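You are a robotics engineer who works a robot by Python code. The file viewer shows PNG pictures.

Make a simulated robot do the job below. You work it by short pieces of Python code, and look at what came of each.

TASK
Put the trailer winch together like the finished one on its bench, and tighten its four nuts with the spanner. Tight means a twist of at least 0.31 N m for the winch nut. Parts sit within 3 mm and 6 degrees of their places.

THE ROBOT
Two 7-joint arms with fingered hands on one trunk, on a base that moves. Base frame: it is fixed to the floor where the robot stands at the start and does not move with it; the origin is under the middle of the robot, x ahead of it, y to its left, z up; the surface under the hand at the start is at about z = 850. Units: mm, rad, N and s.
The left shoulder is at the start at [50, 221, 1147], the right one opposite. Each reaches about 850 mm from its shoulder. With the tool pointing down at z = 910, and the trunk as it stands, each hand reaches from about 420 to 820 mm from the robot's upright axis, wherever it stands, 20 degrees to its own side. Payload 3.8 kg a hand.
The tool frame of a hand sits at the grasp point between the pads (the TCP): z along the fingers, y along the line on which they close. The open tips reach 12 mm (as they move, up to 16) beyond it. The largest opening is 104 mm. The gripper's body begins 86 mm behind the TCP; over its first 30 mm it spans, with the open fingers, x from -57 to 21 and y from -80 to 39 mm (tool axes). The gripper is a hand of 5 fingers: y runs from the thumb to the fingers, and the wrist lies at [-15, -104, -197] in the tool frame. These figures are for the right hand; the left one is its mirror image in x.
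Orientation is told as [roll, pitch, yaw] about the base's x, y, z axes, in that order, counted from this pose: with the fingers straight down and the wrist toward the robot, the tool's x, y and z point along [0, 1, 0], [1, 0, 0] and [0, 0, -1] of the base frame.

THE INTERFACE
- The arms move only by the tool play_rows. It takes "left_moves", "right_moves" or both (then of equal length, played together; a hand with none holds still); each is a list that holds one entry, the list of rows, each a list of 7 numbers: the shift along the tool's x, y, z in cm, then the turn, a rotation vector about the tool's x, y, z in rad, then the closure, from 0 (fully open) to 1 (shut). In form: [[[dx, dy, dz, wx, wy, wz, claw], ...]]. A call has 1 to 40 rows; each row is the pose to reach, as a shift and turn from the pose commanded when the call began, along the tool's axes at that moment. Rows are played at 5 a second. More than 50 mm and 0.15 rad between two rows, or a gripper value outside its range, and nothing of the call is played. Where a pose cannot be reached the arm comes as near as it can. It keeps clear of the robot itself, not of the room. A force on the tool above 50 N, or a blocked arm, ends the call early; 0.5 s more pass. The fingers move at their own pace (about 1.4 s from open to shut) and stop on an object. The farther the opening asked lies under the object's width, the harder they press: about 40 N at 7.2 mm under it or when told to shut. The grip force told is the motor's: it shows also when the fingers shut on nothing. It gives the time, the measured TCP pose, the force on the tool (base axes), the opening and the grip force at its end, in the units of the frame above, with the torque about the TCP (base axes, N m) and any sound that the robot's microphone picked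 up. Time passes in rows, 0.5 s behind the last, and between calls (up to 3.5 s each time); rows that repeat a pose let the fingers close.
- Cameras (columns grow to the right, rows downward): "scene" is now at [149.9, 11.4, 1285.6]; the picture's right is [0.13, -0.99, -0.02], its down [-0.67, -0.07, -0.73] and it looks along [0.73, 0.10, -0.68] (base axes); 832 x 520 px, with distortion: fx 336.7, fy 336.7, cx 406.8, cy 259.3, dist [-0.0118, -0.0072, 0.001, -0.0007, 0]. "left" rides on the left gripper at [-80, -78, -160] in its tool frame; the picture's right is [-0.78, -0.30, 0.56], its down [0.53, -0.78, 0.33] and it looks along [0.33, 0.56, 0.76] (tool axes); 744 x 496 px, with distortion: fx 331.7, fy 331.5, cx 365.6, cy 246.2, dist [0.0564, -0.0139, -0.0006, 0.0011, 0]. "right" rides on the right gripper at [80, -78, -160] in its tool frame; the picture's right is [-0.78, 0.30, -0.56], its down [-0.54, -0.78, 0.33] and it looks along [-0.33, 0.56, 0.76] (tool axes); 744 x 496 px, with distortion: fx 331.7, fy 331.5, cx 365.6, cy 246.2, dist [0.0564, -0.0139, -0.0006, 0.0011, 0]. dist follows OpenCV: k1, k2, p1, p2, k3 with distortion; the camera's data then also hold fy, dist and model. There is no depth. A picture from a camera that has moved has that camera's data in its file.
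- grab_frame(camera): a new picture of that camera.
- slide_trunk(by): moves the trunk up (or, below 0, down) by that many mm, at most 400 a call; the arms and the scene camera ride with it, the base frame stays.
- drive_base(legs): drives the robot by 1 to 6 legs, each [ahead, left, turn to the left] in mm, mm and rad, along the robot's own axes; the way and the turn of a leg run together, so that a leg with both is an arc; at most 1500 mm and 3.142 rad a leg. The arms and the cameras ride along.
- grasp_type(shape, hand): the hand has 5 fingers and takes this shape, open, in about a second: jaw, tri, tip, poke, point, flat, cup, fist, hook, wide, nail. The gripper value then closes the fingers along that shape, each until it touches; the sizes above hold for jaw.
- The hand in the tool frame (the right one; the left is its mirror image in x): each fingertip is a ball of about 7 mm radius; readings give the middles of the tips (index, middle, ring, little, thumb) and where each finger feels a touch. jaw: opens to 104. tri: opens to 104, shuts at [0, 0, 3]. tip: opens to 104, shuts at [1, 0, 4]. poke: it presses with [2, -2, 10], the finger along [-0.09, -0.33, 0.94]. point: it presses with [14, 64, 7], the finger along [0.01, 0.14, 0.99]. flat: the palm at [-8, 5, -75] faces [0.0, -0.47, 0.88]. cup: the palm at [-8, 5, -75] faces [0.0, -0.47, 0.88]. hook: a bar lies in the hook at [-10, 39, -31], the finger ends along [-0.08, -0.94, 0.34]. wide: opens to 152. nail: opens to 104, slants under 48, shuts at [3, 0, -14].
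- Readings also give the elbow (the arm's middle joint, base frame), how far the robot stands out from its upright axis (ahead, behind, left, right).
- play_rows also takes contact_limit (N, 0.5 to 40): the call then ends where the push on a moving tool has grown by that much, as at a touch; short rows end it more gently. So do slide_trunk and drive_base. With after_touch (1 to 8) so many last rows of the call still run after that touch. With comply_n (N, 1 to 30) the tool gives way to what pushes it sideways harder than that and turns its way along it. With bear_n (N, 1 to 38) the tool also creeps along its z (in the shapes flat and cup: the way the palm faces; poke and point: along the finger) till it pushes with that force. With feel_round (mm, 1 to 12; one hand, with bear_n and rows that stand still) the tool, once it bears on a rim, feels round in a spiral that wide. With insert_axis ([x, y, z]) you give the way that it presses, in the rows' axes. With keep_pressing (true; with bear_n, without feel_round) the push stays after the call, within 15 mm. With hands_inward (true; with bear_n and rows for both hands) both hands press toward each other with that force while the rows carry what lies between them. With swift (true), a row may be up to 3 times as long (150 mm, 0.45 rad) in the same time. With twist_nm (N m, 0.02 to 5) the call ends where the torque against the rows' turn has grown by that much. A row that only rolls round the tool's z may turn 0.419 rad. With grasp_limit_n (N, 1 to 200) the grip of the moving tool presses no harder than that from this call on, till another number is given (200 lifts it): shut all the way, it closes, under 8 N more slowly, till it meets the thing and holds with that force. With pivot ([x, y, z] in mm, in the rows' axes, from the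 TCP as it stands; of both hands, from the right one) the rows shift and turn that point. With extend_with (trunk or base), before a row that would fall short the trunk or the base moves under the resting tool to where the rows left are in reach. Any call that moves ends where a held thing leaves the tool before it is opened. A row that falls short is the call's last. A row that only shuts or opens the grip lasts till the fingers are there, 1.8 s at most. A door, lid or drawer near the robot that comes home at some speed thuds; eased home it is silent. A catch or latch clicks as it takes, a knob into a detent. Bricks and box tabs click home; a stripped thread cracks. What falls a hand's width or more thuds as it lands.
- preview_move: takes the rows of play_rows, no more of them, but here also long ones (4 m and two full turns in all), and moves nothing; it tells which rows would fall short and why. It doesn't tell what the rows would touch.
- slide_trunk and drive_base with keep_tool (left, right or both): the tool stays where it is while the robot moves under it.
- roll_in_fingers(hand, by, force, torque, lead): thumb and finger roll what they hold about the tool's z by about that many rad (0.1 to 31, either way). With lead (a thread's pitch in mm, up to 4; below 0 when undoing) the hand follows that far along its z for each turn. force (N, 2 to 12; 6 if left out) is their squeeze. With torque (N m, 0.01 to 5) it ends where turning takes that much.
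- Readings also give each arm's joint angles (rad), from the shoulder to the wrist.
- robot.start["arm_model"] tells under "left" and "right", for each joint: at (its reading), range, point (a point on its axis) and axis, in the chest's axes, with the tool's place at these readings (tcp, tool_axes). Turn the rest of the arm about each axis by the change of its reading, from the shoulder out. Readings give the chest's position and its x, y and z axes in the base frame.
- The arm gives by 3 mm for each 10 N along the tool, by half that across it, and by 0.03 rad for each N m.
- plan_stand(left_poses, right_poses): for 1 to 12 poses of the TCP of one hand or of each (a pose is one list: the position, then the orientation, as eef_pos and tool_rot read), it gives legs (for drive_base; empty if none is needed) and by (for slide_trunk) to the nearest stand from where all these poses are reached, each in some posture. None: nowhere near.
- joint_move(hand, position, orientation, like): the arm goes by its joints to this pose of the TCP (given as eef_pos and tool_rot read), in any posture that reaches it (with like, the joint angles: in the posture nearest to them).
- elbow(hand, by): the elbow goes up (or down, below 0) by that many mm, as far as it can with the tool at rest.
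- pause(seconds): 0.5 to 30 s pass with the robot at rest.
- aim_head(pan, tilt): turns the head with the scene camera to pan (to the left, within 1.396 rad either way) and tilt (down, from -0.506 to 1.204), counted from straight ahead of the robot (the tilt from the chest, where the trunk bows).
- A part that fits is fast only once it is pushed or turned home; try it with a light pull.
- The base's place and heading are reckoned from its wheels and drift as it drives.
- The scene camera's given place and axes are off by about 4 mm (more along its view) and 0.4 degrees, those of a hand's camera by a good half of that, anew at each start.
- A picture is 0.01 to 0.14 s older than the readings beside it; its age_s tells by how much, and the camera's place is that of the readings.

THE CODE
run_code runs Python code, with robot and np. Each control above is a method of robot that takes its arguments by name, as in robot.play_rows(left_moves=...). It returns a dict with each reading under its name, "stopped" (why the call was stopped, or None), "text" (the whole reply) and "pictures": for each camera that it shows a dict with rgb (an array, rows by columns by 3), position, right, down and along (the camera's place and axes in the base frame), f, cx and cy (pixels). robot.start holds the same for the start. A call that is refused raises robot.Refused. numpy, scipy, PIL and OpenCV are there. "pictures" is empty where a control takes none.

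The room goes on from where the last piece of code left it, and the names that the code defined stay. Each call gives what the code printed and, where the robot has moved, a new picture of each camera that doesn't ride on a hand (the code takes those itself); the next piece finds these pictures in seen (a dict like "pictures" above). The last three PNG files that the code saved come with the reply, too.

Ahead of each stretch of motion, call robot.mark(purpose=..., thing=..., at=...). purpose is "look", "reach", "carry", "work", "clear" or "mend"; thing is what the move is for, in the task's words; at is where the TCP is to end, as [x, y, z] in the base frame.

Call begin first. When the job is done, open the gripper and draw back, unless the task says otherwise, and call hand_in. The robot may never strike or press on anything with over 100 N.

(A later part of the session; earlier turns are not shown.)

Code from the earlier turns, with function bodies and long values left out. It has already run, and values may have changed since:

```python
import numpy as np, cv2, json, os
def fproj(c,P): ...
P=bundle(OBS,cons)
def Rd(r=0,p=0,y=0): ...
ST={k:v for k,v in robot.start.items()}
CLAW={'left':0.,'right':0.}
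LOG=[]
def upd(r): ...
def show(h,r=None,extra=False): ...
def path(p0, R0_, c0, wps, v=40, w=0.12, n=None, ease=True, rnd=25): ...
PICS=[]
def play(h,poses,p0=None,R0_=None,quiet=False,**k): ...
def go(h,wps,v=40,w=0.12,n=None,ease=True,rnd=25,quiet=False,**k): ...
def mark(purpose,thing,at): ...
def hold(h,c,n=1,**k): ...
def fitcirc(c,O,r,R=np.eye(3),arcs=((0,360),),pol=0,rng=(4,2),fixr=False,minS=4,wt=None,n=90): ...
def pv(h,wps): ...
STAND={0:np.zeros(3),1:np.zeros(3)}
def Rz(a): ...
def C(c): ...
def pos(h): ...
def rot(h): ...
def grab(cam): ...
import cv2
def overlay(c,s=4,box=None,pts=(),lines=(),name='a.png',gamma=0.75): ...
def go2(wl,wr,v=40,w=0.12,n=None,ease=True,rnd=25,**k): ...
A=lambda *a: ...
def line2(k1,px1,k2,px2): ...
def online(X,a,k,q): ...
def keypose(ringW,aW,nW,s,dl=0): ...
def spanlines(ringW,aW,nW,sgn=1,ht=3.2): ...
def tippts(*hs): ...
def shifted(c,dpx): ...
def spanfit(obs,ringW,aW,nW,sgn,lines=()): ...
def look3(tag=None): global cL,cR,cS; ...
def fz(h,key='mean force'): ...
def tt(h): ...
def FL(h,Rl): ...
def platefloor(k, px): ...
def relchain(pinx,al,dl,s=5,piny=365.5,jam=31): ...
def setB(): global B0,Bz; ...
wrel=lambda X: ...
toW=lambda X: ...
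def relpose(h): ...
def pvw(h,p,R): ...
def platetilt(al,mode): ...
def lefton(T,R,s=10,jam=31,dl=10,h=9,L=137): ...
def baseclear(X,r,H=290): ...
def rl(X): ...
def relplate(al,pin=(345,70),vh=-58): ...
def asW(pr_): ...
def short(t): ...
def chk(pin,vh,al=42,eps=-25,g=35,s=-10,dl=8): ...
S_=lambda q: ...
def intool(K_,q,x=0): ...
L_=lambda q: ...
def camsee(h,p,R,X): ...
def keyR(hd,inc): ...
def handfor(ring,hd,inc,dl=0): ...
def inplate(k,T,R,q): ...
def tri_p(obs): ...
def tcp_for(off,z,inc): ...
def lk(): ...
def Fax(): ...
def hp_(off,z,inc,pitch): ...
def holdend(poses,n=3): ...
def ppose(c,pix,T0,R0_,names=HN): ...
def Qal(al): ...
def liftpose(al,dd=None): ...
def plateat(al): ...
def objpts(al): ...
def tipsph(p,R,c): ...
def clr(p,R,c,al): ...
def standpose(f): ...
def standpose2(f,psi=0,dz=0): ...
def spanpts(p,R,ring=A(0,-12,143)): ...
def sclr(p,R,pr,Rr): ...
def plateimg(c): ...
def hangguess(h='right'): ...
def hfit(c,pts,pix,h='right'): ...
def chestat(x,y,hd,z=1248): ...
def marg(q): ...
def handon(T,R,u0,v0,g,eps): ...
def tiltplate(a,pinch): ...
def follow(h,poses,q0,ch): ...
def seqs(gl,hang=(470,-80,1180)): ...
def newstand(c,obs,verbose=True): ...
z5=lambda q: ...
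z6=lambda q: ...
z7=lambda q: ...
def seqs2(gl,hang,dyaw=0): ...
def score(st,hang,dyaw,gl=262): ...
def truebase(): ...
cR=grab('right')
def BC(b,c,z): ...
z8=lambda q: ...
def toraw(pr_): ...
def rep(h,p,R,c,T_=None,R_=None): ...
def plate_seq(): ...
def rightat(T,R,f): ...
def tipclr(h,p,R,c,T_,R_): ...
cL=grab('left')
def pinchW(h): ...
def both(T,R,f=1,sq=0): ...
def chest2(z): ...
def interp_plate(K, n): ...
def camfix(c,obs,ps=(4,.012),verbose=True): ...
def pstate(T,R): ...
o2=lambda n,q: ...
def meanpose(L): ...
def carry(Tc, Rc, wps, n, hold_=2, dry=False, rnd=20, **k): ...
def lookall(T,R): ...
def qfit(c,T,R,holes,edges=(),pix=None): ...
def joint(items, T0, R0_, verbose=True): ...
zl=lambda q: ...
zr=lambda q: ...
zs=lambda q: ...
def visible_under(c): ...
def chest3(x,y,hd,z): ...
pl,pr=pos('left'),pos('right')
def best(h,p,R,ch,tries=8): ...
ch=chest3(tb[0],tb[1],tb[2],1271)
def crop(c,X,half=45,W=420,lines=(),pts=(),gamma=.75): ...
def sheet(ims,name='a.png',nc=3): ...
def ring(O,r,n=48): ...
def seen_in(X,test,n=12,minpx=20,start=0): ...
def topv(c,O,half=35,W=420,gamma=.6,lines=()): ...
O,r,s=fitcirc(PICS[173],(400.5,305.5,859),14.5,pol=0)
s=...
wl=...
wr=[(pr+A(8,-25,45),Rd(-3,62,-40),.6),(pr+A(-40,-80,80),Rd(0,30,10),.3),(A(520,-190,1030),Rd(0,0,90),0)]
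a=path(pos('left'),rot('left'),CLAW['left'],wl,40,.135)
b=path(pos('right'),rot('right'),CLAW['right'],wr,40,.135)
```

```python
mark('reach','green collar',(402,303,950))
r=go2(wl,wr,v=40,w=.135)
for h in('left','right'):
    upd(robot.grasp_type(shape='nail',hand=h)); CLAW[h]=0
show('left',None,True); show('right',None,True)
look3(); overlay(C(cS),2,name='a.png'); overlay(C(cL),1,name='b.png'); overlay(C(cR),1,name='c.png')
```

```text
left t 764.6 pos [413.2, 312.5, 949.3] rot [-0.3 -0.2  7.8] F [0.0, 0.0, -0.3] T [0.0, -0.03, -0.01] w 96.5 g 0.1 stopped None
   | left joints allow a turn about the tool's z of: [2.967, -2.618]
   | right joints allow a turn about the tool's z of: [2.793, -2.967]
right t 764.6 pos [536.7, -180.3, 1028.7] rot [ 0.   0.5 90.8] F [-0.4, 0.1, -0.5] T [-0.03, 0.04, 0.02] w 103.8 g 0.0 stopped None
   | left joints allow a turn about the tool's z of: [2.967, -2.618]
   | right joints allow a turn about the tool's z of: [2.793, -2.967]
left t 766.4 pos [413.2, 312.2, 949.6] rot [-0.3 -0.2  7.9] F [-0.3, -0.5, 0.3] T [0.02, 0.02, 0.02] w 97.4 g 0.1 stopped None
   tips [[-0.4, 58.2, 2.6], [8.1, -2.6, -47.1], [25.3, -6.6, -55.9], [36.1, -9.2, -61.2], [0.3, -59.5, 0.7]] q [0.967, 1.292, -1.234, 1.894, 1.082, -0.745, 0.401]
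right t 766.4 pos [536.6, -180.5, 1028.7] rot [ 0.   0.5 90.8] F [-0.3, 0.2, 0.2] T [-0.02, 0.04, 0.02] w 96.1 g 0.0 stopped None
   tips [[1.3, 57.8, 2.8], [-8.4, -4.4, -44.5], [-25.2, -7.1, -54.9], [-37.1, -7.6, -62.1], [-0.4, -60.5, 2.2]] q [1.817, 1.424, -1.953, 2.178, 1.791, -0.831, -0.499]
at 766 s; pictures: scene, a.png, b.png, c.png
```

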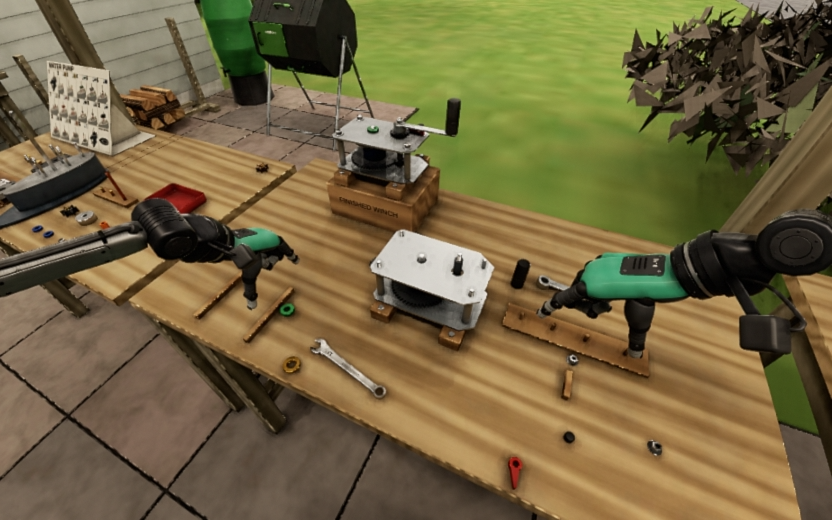

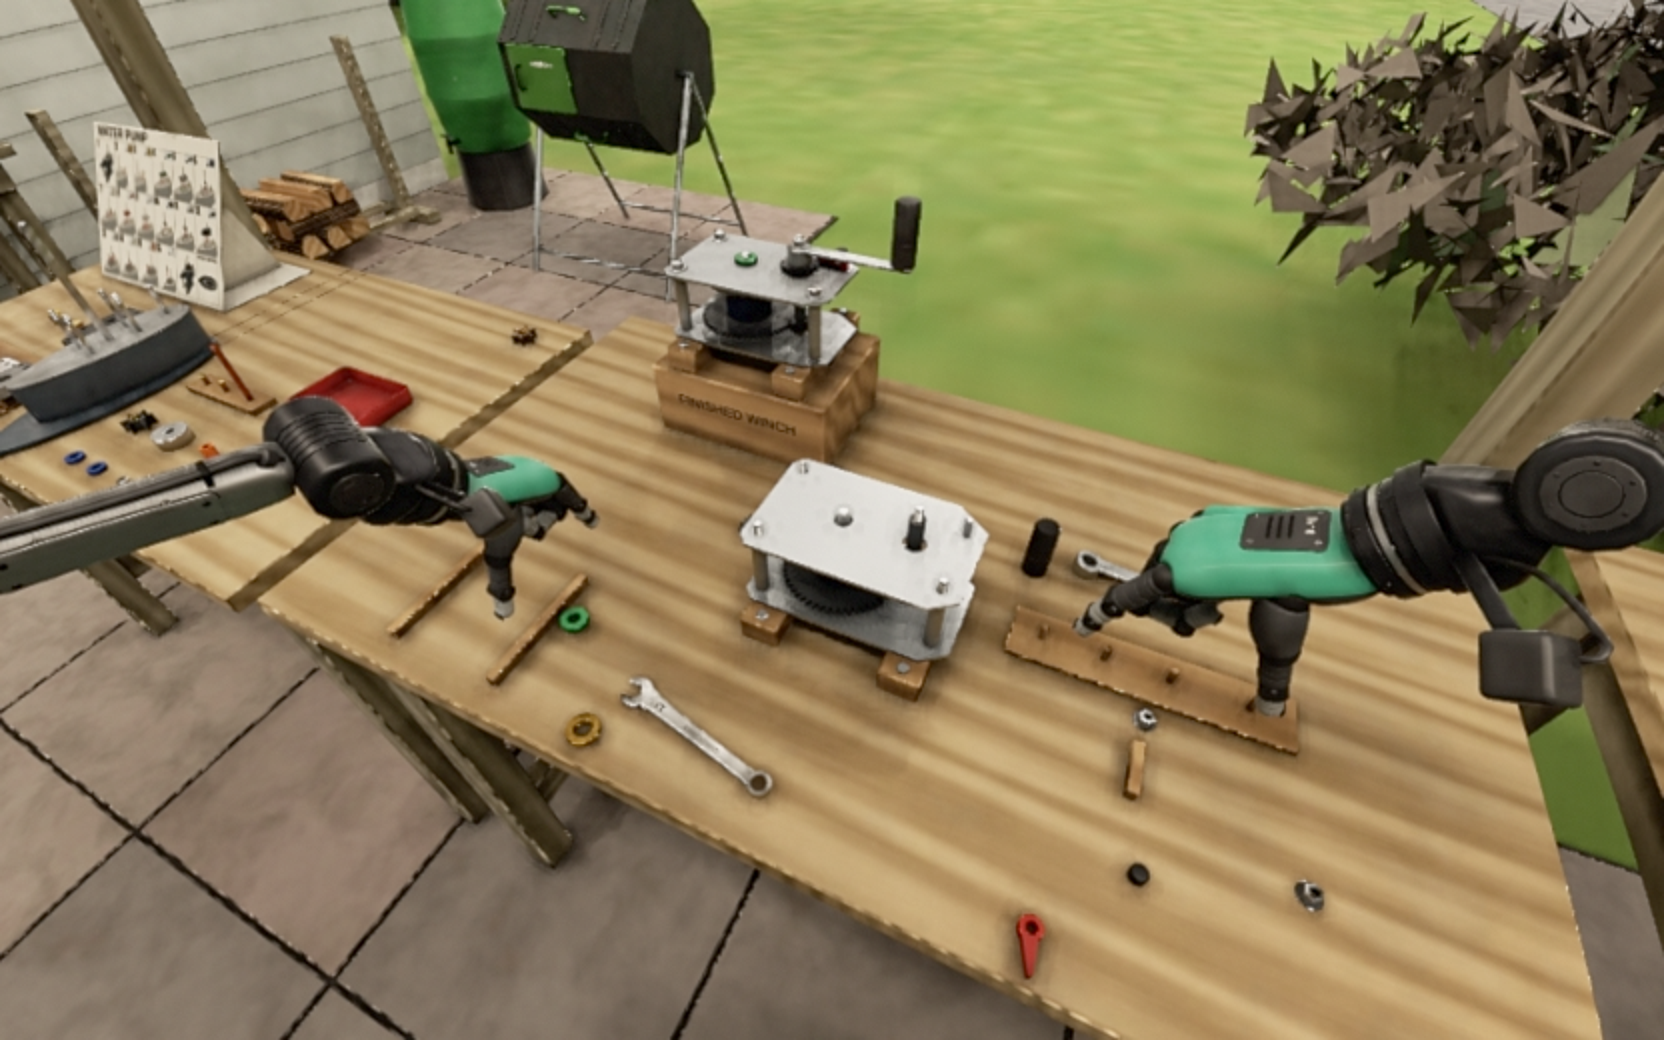

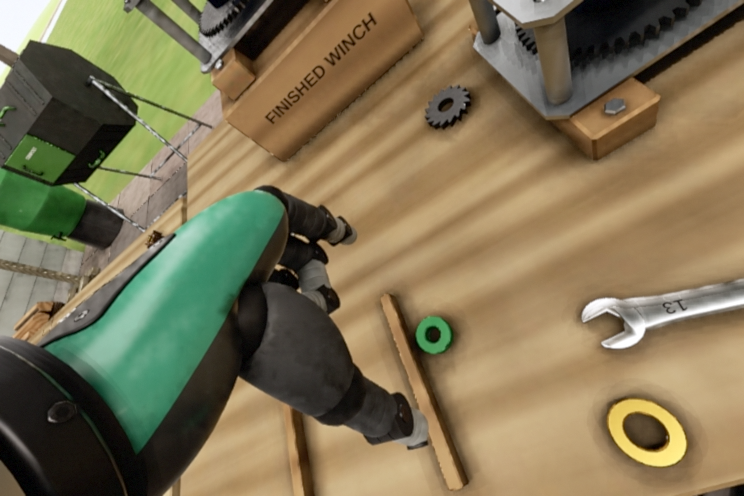

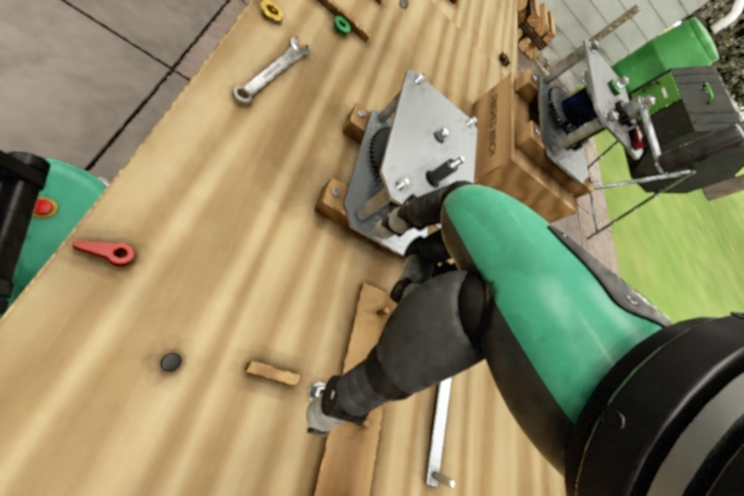

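```python
cLg,cSg,cRg=cL,cS,cR
for c in (cL,cS,cR):
    print(c['cam'],C(c)['position'].round())
    for nm,O,r,pol in(('green hole',(402,305,859),6.4,1),('yellow hole',(322,213,854),8.5,1)):
        try: print('  ',nm,fitcirc(c,O,r,pol=pol,rng=(5,2)))
        except Exception as e: print(e)
sheet([topv(cL,A(402,305,859),45),topv(cS,A(402,305,859),45),topv(cR,A(402,305,859),45),topv(cL,A(322,213,854),45),topv(cS,A(322,213,854),45),topv(cR,A(322,213,854),45)])
# claw -> opening of nail shape from the log
D=[(l['left_gripper_width'],l['left_fingertips'][0],l['left_fingertips'][4]) for l in LOG if l.get('left_shape')=='nail' and l.get('left_gripper_force',9)<.5]
D=sorted(D)
for d in D[::max(1,len(D)//14)]: print(d)
```

```text
left [ 335.  215. 1107.]
   green hole (array([401.21, 306.53, 859.  ]), np.float64(6.607843032375173), (90, 89, 0.15))
   yellow hole (array([319.17, 211.61, 854.  ]), np.float64(9.180742463389947), (76, 71, 0.13))
scene [ 179. -120. 1411.]
   green hole (array([401.96, 308.97, 859.  ]), np.float64(6.325403351093349), (90, 90, 0.1))
   yellow hole (array([320.33, 214.69, 854.  ]), np.float64(8.089630094857108), (86, 71, 0.28))
right [ 437. -269. 1191.]
   green hole (array([399.01, 306.35, 859.  ]), np.float64(5.170298366181772), (89, 81, 0.17))
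   yellow hole (array([317.48, 214.6 , 854.  ]), np.float64(7.822031701859855), (90, 88, 0.14))
(29.1, [-1.8, 22.4, -12.9], [-2.2, -23.3, -15.0])
(31.7, [-1.7, 22.9, -13.8], [-3.2, -24.6, -14.9])
(51.7, [0.3, 32.9, -10.9], [-0.1, -33.0, -11.8])
(51.7, [0.3, 32.9, -10.9], [-0.1, -33.0, -11.8])
(51.7, [0.3, 32.9, -10.9], [-0.1, -33.0, -11.8])
(51.7, [0.3, 32.9, -10.9], [-0.1, -33.0, -11.8])
(51.7, [0.3, 32.9, -10.9], [-0.1, -33.0, -11.8])
(51.7, [0.3, 32.9, -10.9], [-0.1, -33.0, -11.8])
(51.7, [0.3, 32.9, -10.9], [-0.1, -33.0, -11.8])
(51.7, [0.3, 32.9, -10.9], [-0.1, -33.0, -11.8])
(51.7, [0.3, 32.9, -10.9], [-0.1, -33.0, -11.8])
(51.7, [0.3, 32.9, -10.9], [-0.1, -33.0, -11.8])
(51.7, [0.3, 32.9, -10.9], [-0.1, -33.0, -11.8])
(51.7, [0.3, 32.9, -10.9], [-0.1, -33.0, -11.8])
(51.7, [0.3, 32.9, -10.9], [-0.1, -33.0, -11.8])
(95.1, [-2.0, 56.2, 2.6], [-0.4, -56.8, 1.6])
at 766 s; pictures: a.png
```

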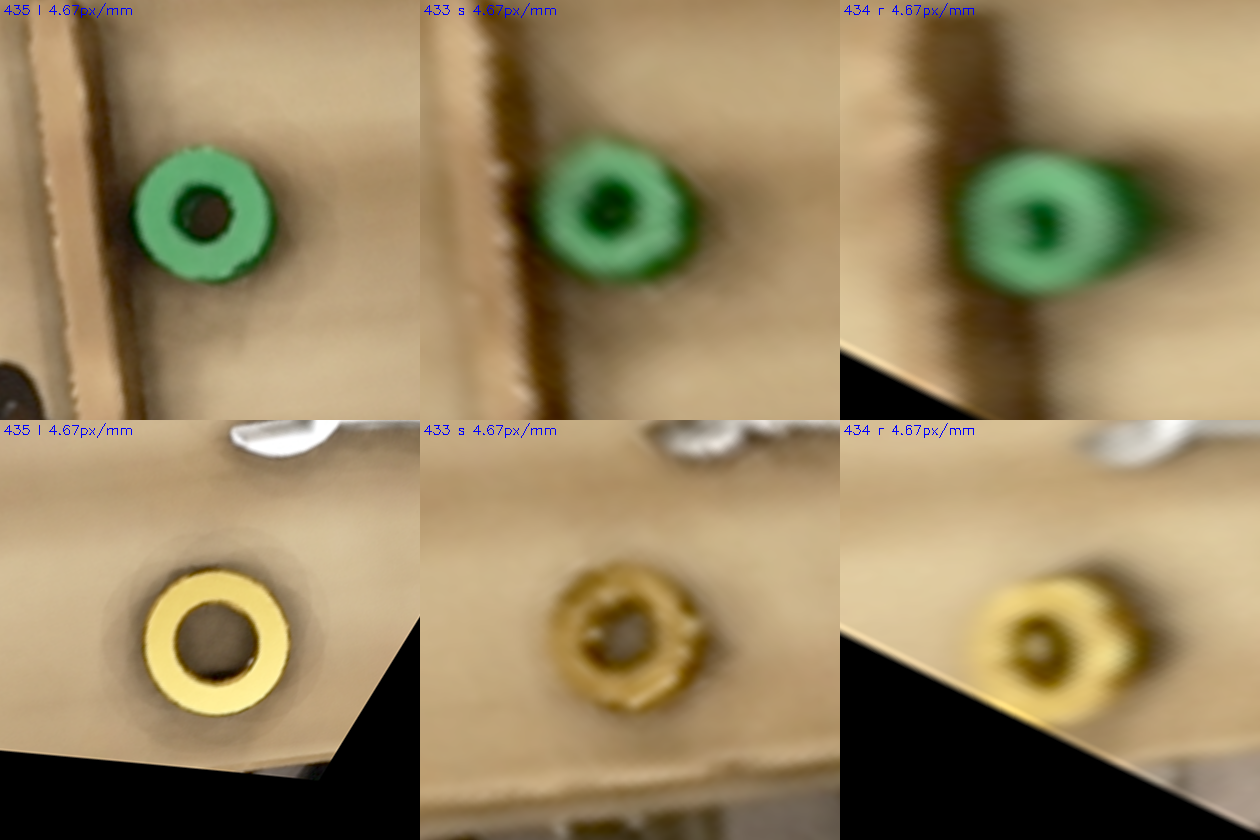

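```python
PC={'left':A(-2.5,-1,0),'right':A(2.5,-1,0)}
def over(h,X,R,z): p=A(X[0],X[1],0)-R@PC[h]; p[2]=z; return p
Rg=Rd(0,0,7); G=A(401.2,306.5,859)
mark('reach','green collar',over('left',G,Rg,843))
r=go('left',[(over('left',G,Rg,870),Rg,.6)],v=25,n=7)
show('left',None,True)
cL=grab('left')
O,rr,s=fitcirc(cL,G,6.5,pol=1,rng=(5,2)); print(O,rr,s,'tool',rot('left').T@(O-pos('left')))
t=np.array(ST['left_fingertips']); T=[pos('left')+rot('left')@x for x in t[[0,4]]]
sheet([crop(cL,(401,306,870),50,W=700,lines=[(ring(O,14),(255,0,0))]+[(ring(x,7),(0,0,255)) for x in T]+[(ring(A(x[0],x[1],857),7),(255,255,0)) for x in T])],nc=1)
```

```text
left t 768.4 pos [413.5, 318.4, 869.1] rot [0.  0.2 8. ] F [0.3, 0.2, 0.6] T [-0.04, -0.01, -0.02] w 41.2 g 0.1 stopped None
   | left joints allow a turn about the tool's z of: [0.175, -2.967]
left t 768.4 pos [413.5, 318.4, 869.1] rot [0.  0.2 8. ] F [0.3, 0.2, 0.6] T [-0.04, -0.01, -0.02] w 41.2 g 0.1 stopped None
   | left joints allow a turn about the tool's z of: [0.175, -2.967]
   tips [[-1.5, 26.5, -14.9], [9.3, -2.9, -49.3], [24.7, -6.7, -57.2], [36.0, -7.2, -63.1], [-0.9, -26.9, -15.4]] q [0.852, 1.189, -1.279, 1.737, 0.965, -0.6, 0.415]
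[401.93 306.56 859.  ] 6.662327883658025 (90, 68, 0.25) tool [-3.43 -0.71 10.1 ]
at 768 s; pictures: scene, a.png
```

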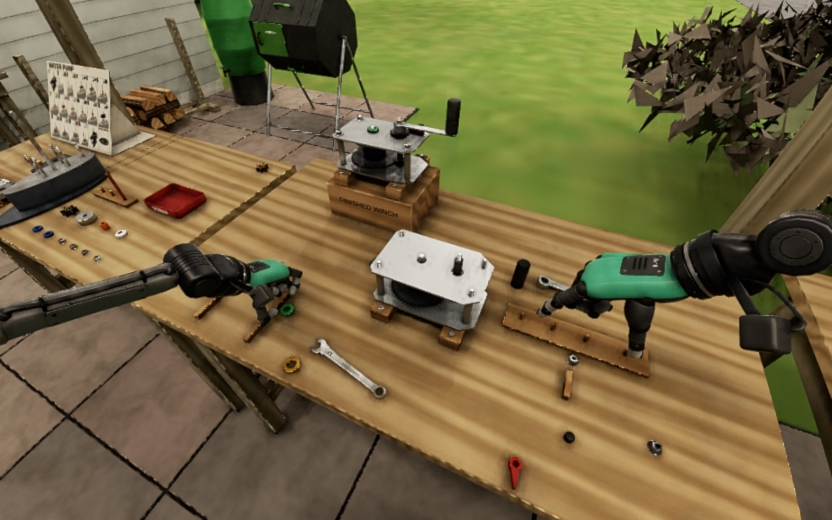

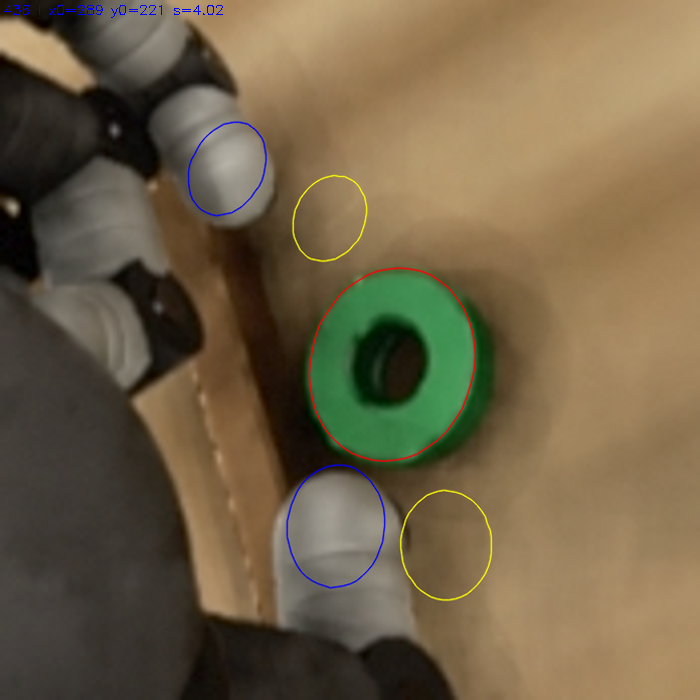

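```python
p=over('left',O,Rg,0)
r=play('left',[(A(p[0],p[1],z),Rg,.6) for z in (864,859,854,850,847,844.5,842.5,840.5)],contact_limit=3)
r=hold('left',1,6,grasp_limit_n=8,bear_n=3); show('left',None,True); print(tt('left'))
```

```text
left t 772.7 pos [414.6, 316.6, 843.6] rot [0.  0.1 7.4] F [-0.5, 0.7, 2.2] T [-0.04, -0.06, 0.03] w 42.0 g 0.1 stopped stopped in row 8 (left hand): the force on the tool changed by as much as was asked; the commanded pose now lies on the row's line, as far along as the tool got
   | left_touch: [[-4.6, 23.2, -6.0], -, -, -, -]
   | left joints allow a turn about the tool's z of: [0.0, -3.316]
   | stopped in row 8 (left hand): the force on the tool changed by as much as was asked; the commanded pose now lies on the row's line, as far along as the tool got
left t 775.1 pos [413.4, 316.9, 842.4] rot [0.  0.1 7.4] F [-1.0, 1.0, 2.4] T [0.01, -0.05, 0.03] w 22.9 g 8.8 stopped None
   | left_mean force: [-0.59, 0.32, 2.22]
   | left_touch: [[-3.3, 14.7, -13.0], -, -, -, [-2.3, -15.1, -14.7]]
   | right_mean force: [0.27, 0.02, -0.01]
   | left joints allow a turn about the tool's z of: [0.0, -3.316]
left t 775.1 pos [413.4, 316.9, 842.4] rot [0.  0.1 7.4] F [-1.0, 1.0, 2.4] T [0.01, -0.05, 0.03] w 22.9 g 8.8 stopped None
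   | left_mean force: [-0.59, 0.32, 2.22]
   | left_touch: [[-3.3, 14.7, -13.0], -, -, -, [-2.3, -15.1, -14.7]]
   | right_mean force: [0.27, 0.02, -0.01]
   | left joints allow a turn about the tool's z of: [0.0, -3.316]
   tips [[-3.2, 17.1, -15.3], [8.9, -2.8, -57.8], [24.2, -6.0, -64.7], [37.5, -6.7, -70.1], [-3.3, -19.2, -14.9]] q [0.815, 1.143, -1.292, 1.67, 0.935, -0.548, 0.407]
[-3.3, 14.7, -13.0] None [-2.3, -15.1, -14.7]
at 775 s; pictures: scene
```

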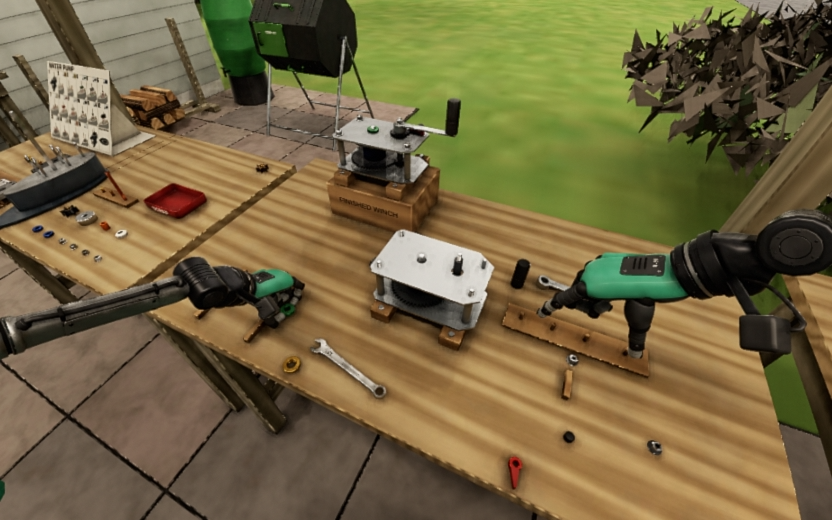

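```python
c0=grab('left'); O0,rr,s=fitcirc(c0,O,6.5,pol=1,rng=(5,2)); print(O0,rr,s,'tool',rot('left').T@(O0-pos('left')))
H0=rot('left').T@(O0-pos('left'))
Ra=Rd(0,0,15); ax=P['axle_top']; tgt=A(ax[0],ax[1],0)-Ra@A(H0[0],H0[1],0); tgt[2]=1000
mark('carry','green collar',tgt-A(0,0,45))
p=pos('left'); R=rot('left')
rows=[(p+A(0,0,dz),R,1) for dz in (4,11,20)]+path(p+A(0,0,20),R,1,[(p+A(15,-15,110),None,1),(A(480,215,1020),None,1),(tgt,Ra,1)],v=35,rnd=35)
r=play('left',rows); print(tt('left'))
look3(); sheet([crop(cL,(577,97,990),50,W=700)],nc=1); overlay(C(cL),1,name='b.png')
```

```text
[402.3  306.68 859.  ] 6.525434541035652 (90, 81, 0.16) tool [ -1.88  -0.04 -16.6 ]
left t 780.8 pos [592.9, 110.3, 998.7] rot [ 0.2  0.  15.9] F [0.4, 0.3, -0.1] T [0.0, -0.03, -0.02] w 22.6 g 8.6 stopped None
   | left_touch: [[-3.7, 14.2, -13.2], -, -, -, [-2.1, -13.8, -15.5]]
   | left joints allow a turn about the tool's z of: [1.92, -1.92]
[-3.7, 14.2, -13.2] None [-2.1, -13.8, -15.5]
at 781 s; pictures: scene, a.png, b.png
```

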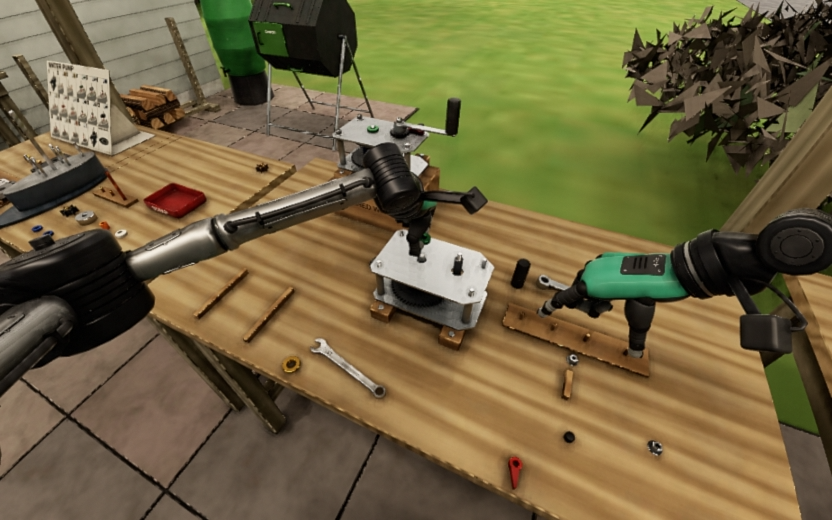

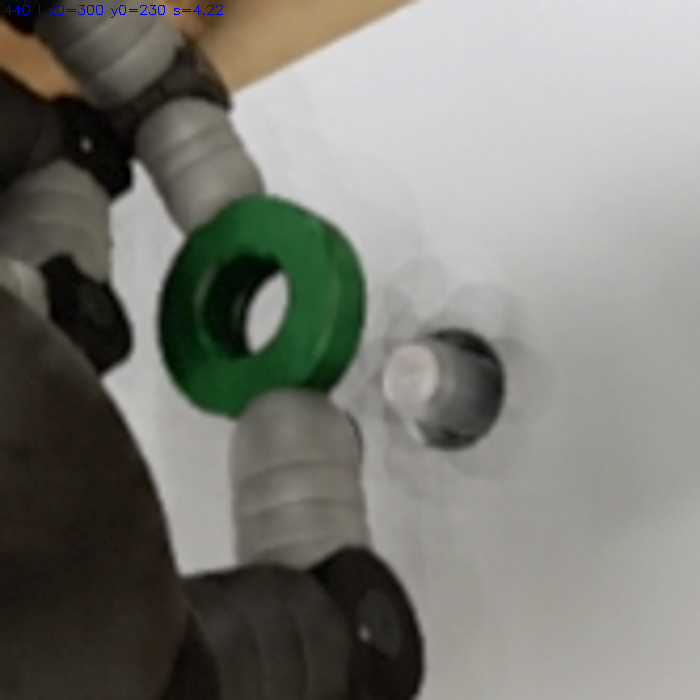

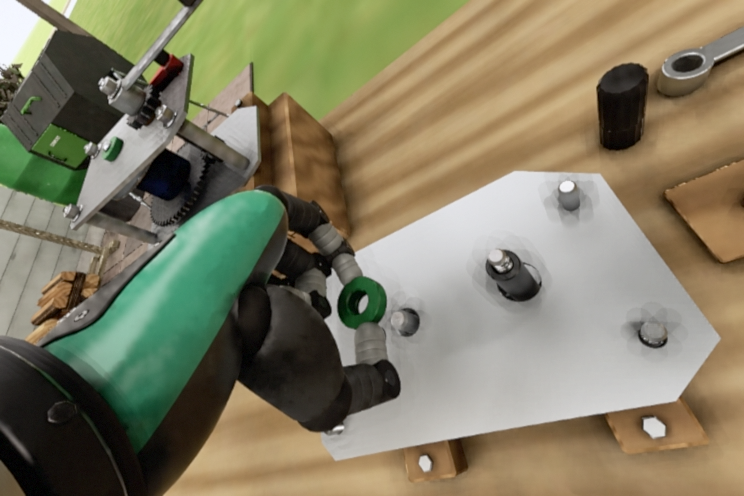

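```python
def ringR(O,r,R,n=48): t=np.linspace(0,2*np.pi,n); return np.array(O,float)+r*(np.cos(t)[:,None]*R[:,0]+np.sin(t)[:,None]*R[:,1])
def toolw(c,h):
    s=STAND[c.get('stand',0)]; return Rz(s[2])@c[h+'_p']+A(s[0],s[1],0),Rz(s[2])@c[h+'_R']
def held(c,h,Ht,rs,th,Rt=np.eye(3),col=(255,0,0)):
    p,R=toolw(c,h); O=p+R@Ht; R2=R@Rt
    return [(ringR(O,r,R2),col) for r in rs]+[(ringR(O+R2[:,2]*th,r,R2),(255,255,0)) for r in rs]
def tc(c,h,Ht): p,R=toolw(c,h); return p+R@Ht
sheet([crop(c,tc(c,'left',H0),25,W=600,lines=held(c,'left',H0,(14,6.5),9),gamma=.55) for c in (c0,cL)],nc=2)
sheet([crop(cL,ax,18,W=500,lines=[(ring(ax,4),(255,0,0)),(ring(ax-A(0,0,12.6),6),(255,0,0))]),crop(cR,(577,97,995),40,W=500,lines=held(cL,'left',H0,(14,),9)),crop(cS,(577,97,995),40,W=500,lines=held(cL,'left',H0,(14,),9))],'b.png')
```

```text
at 781 s; pictures: a.png, b.png
```

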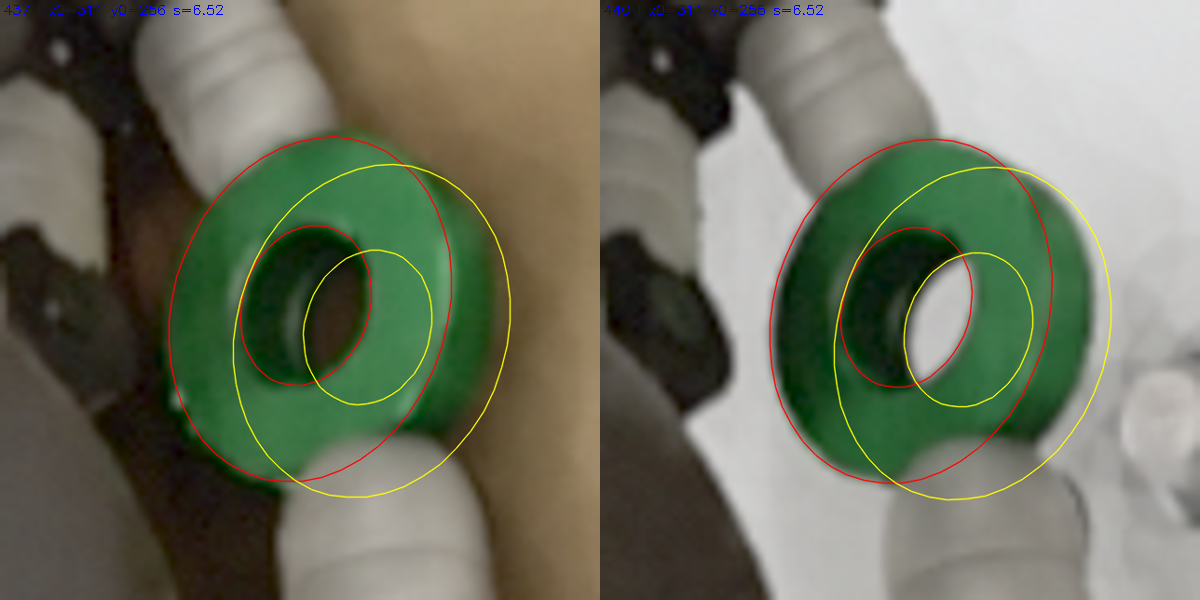

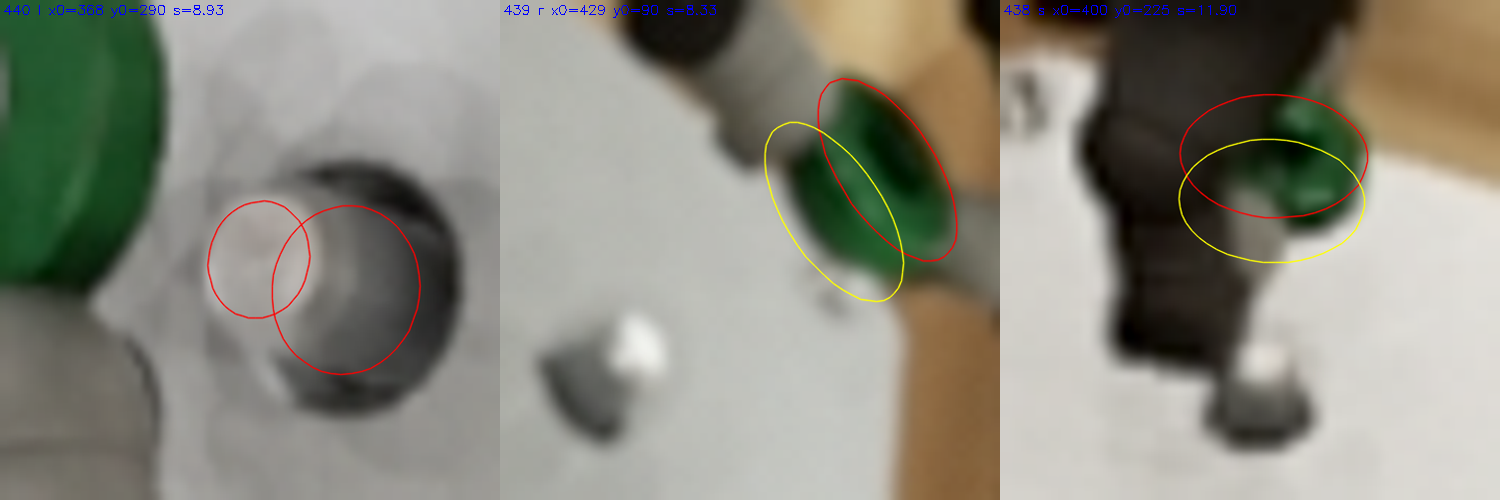

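```python
Hc=A(-1.7,.2,0); t2=A(ax[0],ax[1],0)-Ra@Hc; print(t2,pos('left'))
r=play('left',[(A(t2[0],t2[1],z),Ra,1) for z in (993,986,980,975,970,966,962,959,956,954,952)],contact_limit=4); print(pos('left'),tt('left'))
look3(); sheet([crop(cL,(577,97,970),35,W=500),crop(cR,(577,97,970),40,W=500),crop(cS,(577,97,970),40,W=500)])
```

```text
[576.45  99.05   0.  ] [578.64  99.42 998.7 ]
left t 786.1 pos [591.5, 109.1, 955.1] rot [-0.3 -0.2 16. ] F [1.3, 1.1, 2.3] T [0.01, 0.06, 0.02] w 22.6 g 8.0 stopped stopped in row 11 (left hand): the force on the tool changed by as much as was asked; the commanded pose now lies on the row's line, as far along as the tool got
   | left_touch: [[-3.5, 14.4, -14.5], -, -, -, [-2.0, -15.6, -13.3]]
   | left joints allow a turn about the tool's z of: [1.92, -1.745]
   | stopped in row 11 (left hand): the force on the tool changed by as much as was asked; the commanded pose now lies on the row's line, as far along as the tool got
[577.23  98.24 955.1 ] [-3.5, 14.4, -14.5] None [-2.0, -15.6, -13.3]
at 786 s; pictures: scene, a.png
```

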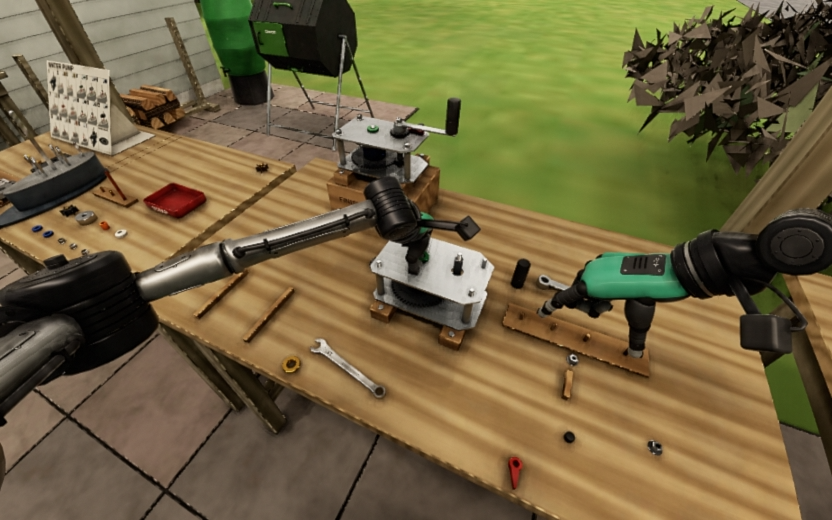

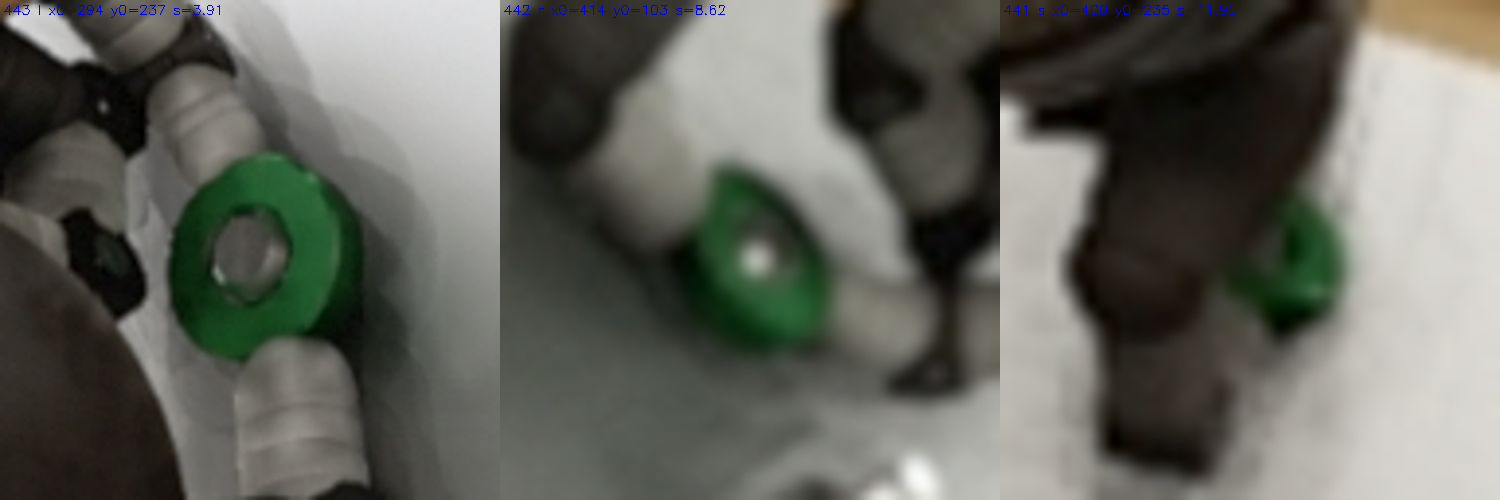

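```python
def cyl(O,r,z0,z1,col=(255,0,0)): return [(ring((O[0],O[1],z),r),col) for z in (z0,z1)]
ims=[]
for c in (cL,cR):
    ims.append(crop(c,(577,97,970),25,W=480,gamma=.55,lines=cyl(ax,14,961.5,968.5,(255,255,0))+[(ring(ax,4),(255,0,0))]))
ims.append(crop(cL,tc(cL,'left',H0),25,W=480,lines=held(cL,'left',H0,(14,6.5),7),gamma=.55))
ma=P['m_axle']
for c in (PICS[0],PICS[84],PICS[440]):
    ims.append(crop(c,ma,25,W=480,lines=cyl(ma,14,1061.5,1068.5,(255,255,0))+[(ring(ma,4),(255,0,0))]))
sheet(ims)
```

```text
at 786 s; pictures: a.png
```

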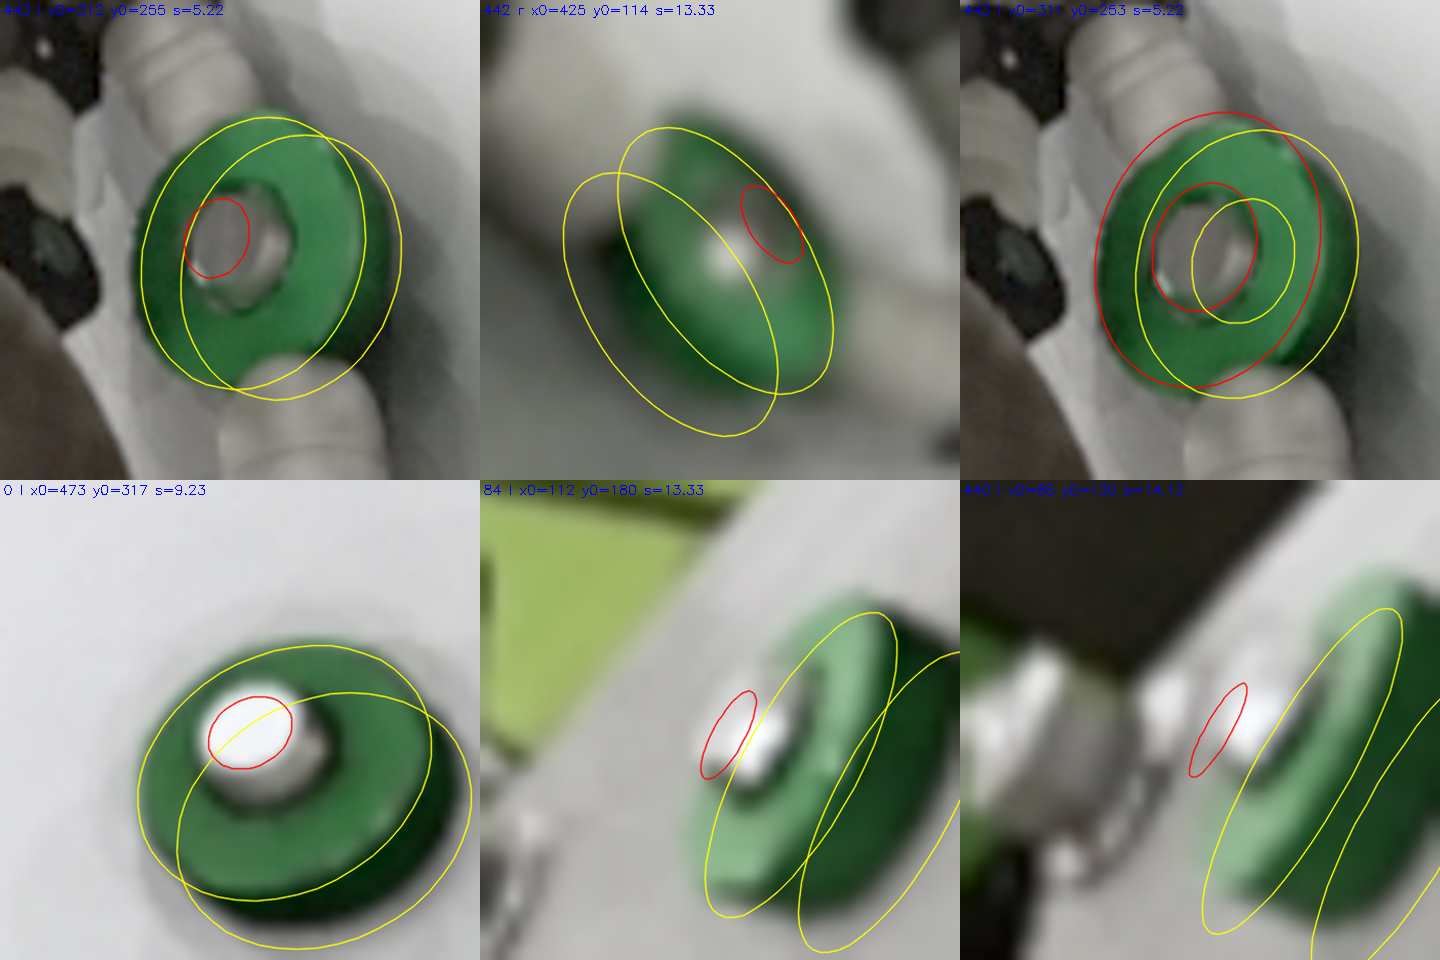

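```python
mark('work','green collar',pos('left')-A(0,0,1.5))
r=hold('left',1,7,bear_n=12,grasp_limit_n=14); print(pos('left'),tt('left'))
cL=grab('left'); cR=grab('right')
sheet([crop(c,(577,97,970),25,W=480,gamma=.55,lines=cyl(ax,14,961.5,968.5,(255,255,0))+[(ring(ax,4),(255,0,0))]) for c in (cL,cR)],nc=2)
```

```text
left t 787.7 pos [590.3, 110.4, 954.5] rot [-0.4 -0.5 16.2] F [0.9, 1.6, 11.7] T [-0.07, 0.06, 0.07] w 22.0 g 14.4 stopped None
   | left_mean force: [1.44, 1.62, 9.7]
   | left_touch: [[-4.1, 15.0, -13.2], -, -, -, [-0.8, -16.0, -13.1]]
   | right_mean force: [0.07, 0.01, -0.1]
   | left joints allow a turn about the tool's z of: [1.745, -1.745]
[576.05  99.56 954.5 ] [-4.1, 15.0, -13.2] None [-0.8, -16.0, -13.1]
at 788 s; pictures: scene, a.png
```

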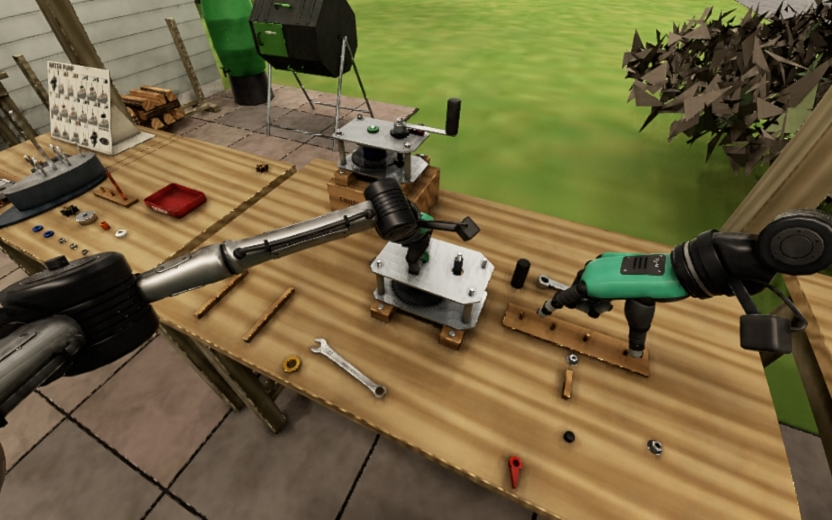

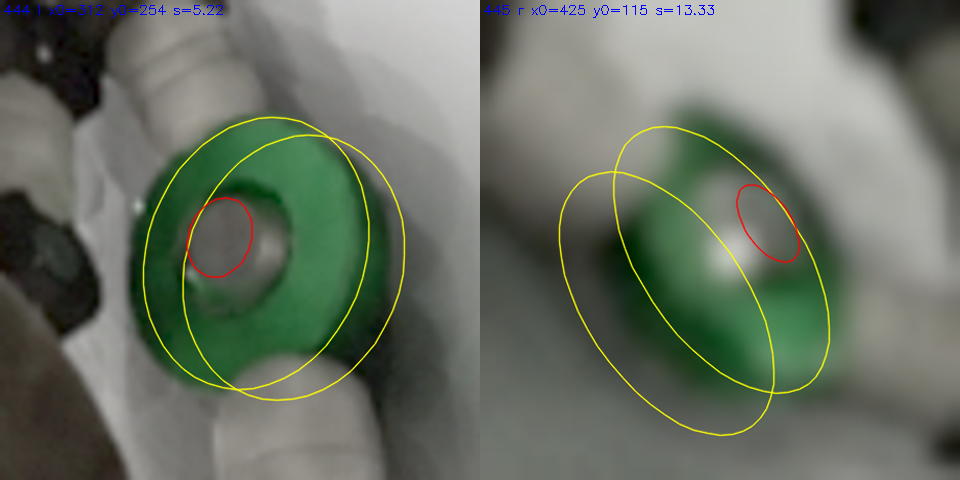

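```python
p=A(ax[0],ax[1],0)-Ra@A(-2.6,-.8,0)
Z=lambda z:A(p[0],p[1],z)
r=play('left',[(Z(955.5),Ra,.70),(Z(956),Ra,.70),(Z(961),Ra,.70),(Z(967),Ra,.72),(Z(968),Ra,.82),(Z(968),Ra,.893),(Z(966),Ra,.893)]); show('left',None,True)
r=hold('left',.893,9,bear_n=22); print(pos('left'),tt('left'))
cL=grab('left'); cR=grab('right')
sheet([crop(c,(577,97,970),25,W=480,gamma=.55,lines=cyl(ax,14,961.5,968.5,(255,255,0))+[(ring(ax,4),(255,0,0))]) for c in (cL,cR)],nc=2)
```

```text
left t 792.3 pos [591.4, 110.4, 960.8] rot [ 0.1  0.5 15.6] F [-0.5, 0.9, 4.4] T [0.0, 0.0, 0.0] w 21.5 g 13.7 stopped None
   | left_touch: [[-0.6, 14.3, -7.6], -, -, -, [-3.1, -14.1, -7.9]]
   | left joints allow a turn about the tool's z of: [1.745, -1.745]
left t 792.3 pos [591.4, 110.4, 960.8] rot [ 0.1  0.5 15.6] F [-0.5, 0.9, 4.4] T [0.0, 0.0, 0.0] w 21.5 g 13.7 stopped None
   | left_touch: [[-0.6, 14.3, -7.6], -, -, -, [-3.1, -14.1, -7.9]]
   | left joints allow a turn about the tool's z of: [1.745, -1.745]
   tips [[-2.1, 17.9, -13.8], [8.5, -4.3, -56.0], [25.8, -7.4, -63.3], [35.6, -8.2, -67.3], [-3.4, -19.4, -14.8]] q [1.112, 0.475, -1.279, 1.574, 0.644, -1.201, 0.915]
left t 794.4 pos [592.1, 111.4, 957.7] rot [-0.1 -0.6 15.5] F [-6.2, 3.1, 23.5] T [-0.11, -0.06, 0.0] w 24.1 g 13.9 stopped None
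   | left_mean force: [-3.6, 1.91, 18.08]
   | left_touch: [[-2.2, 13.8, -10.1], -, -, -, [-3.1, -14.3, -9.6]]
   | right_mean force: [-0.03, 0.03, 0.09]
   | left joints allow a turn about the tool's z of: [1.745, -1.745]
[577.86 100.53 957.7 ] [-2.2, 13.8, -10.1] None [-3.1, -14.3, -9.6]
at 794 s; pictures: scene, a.png
```

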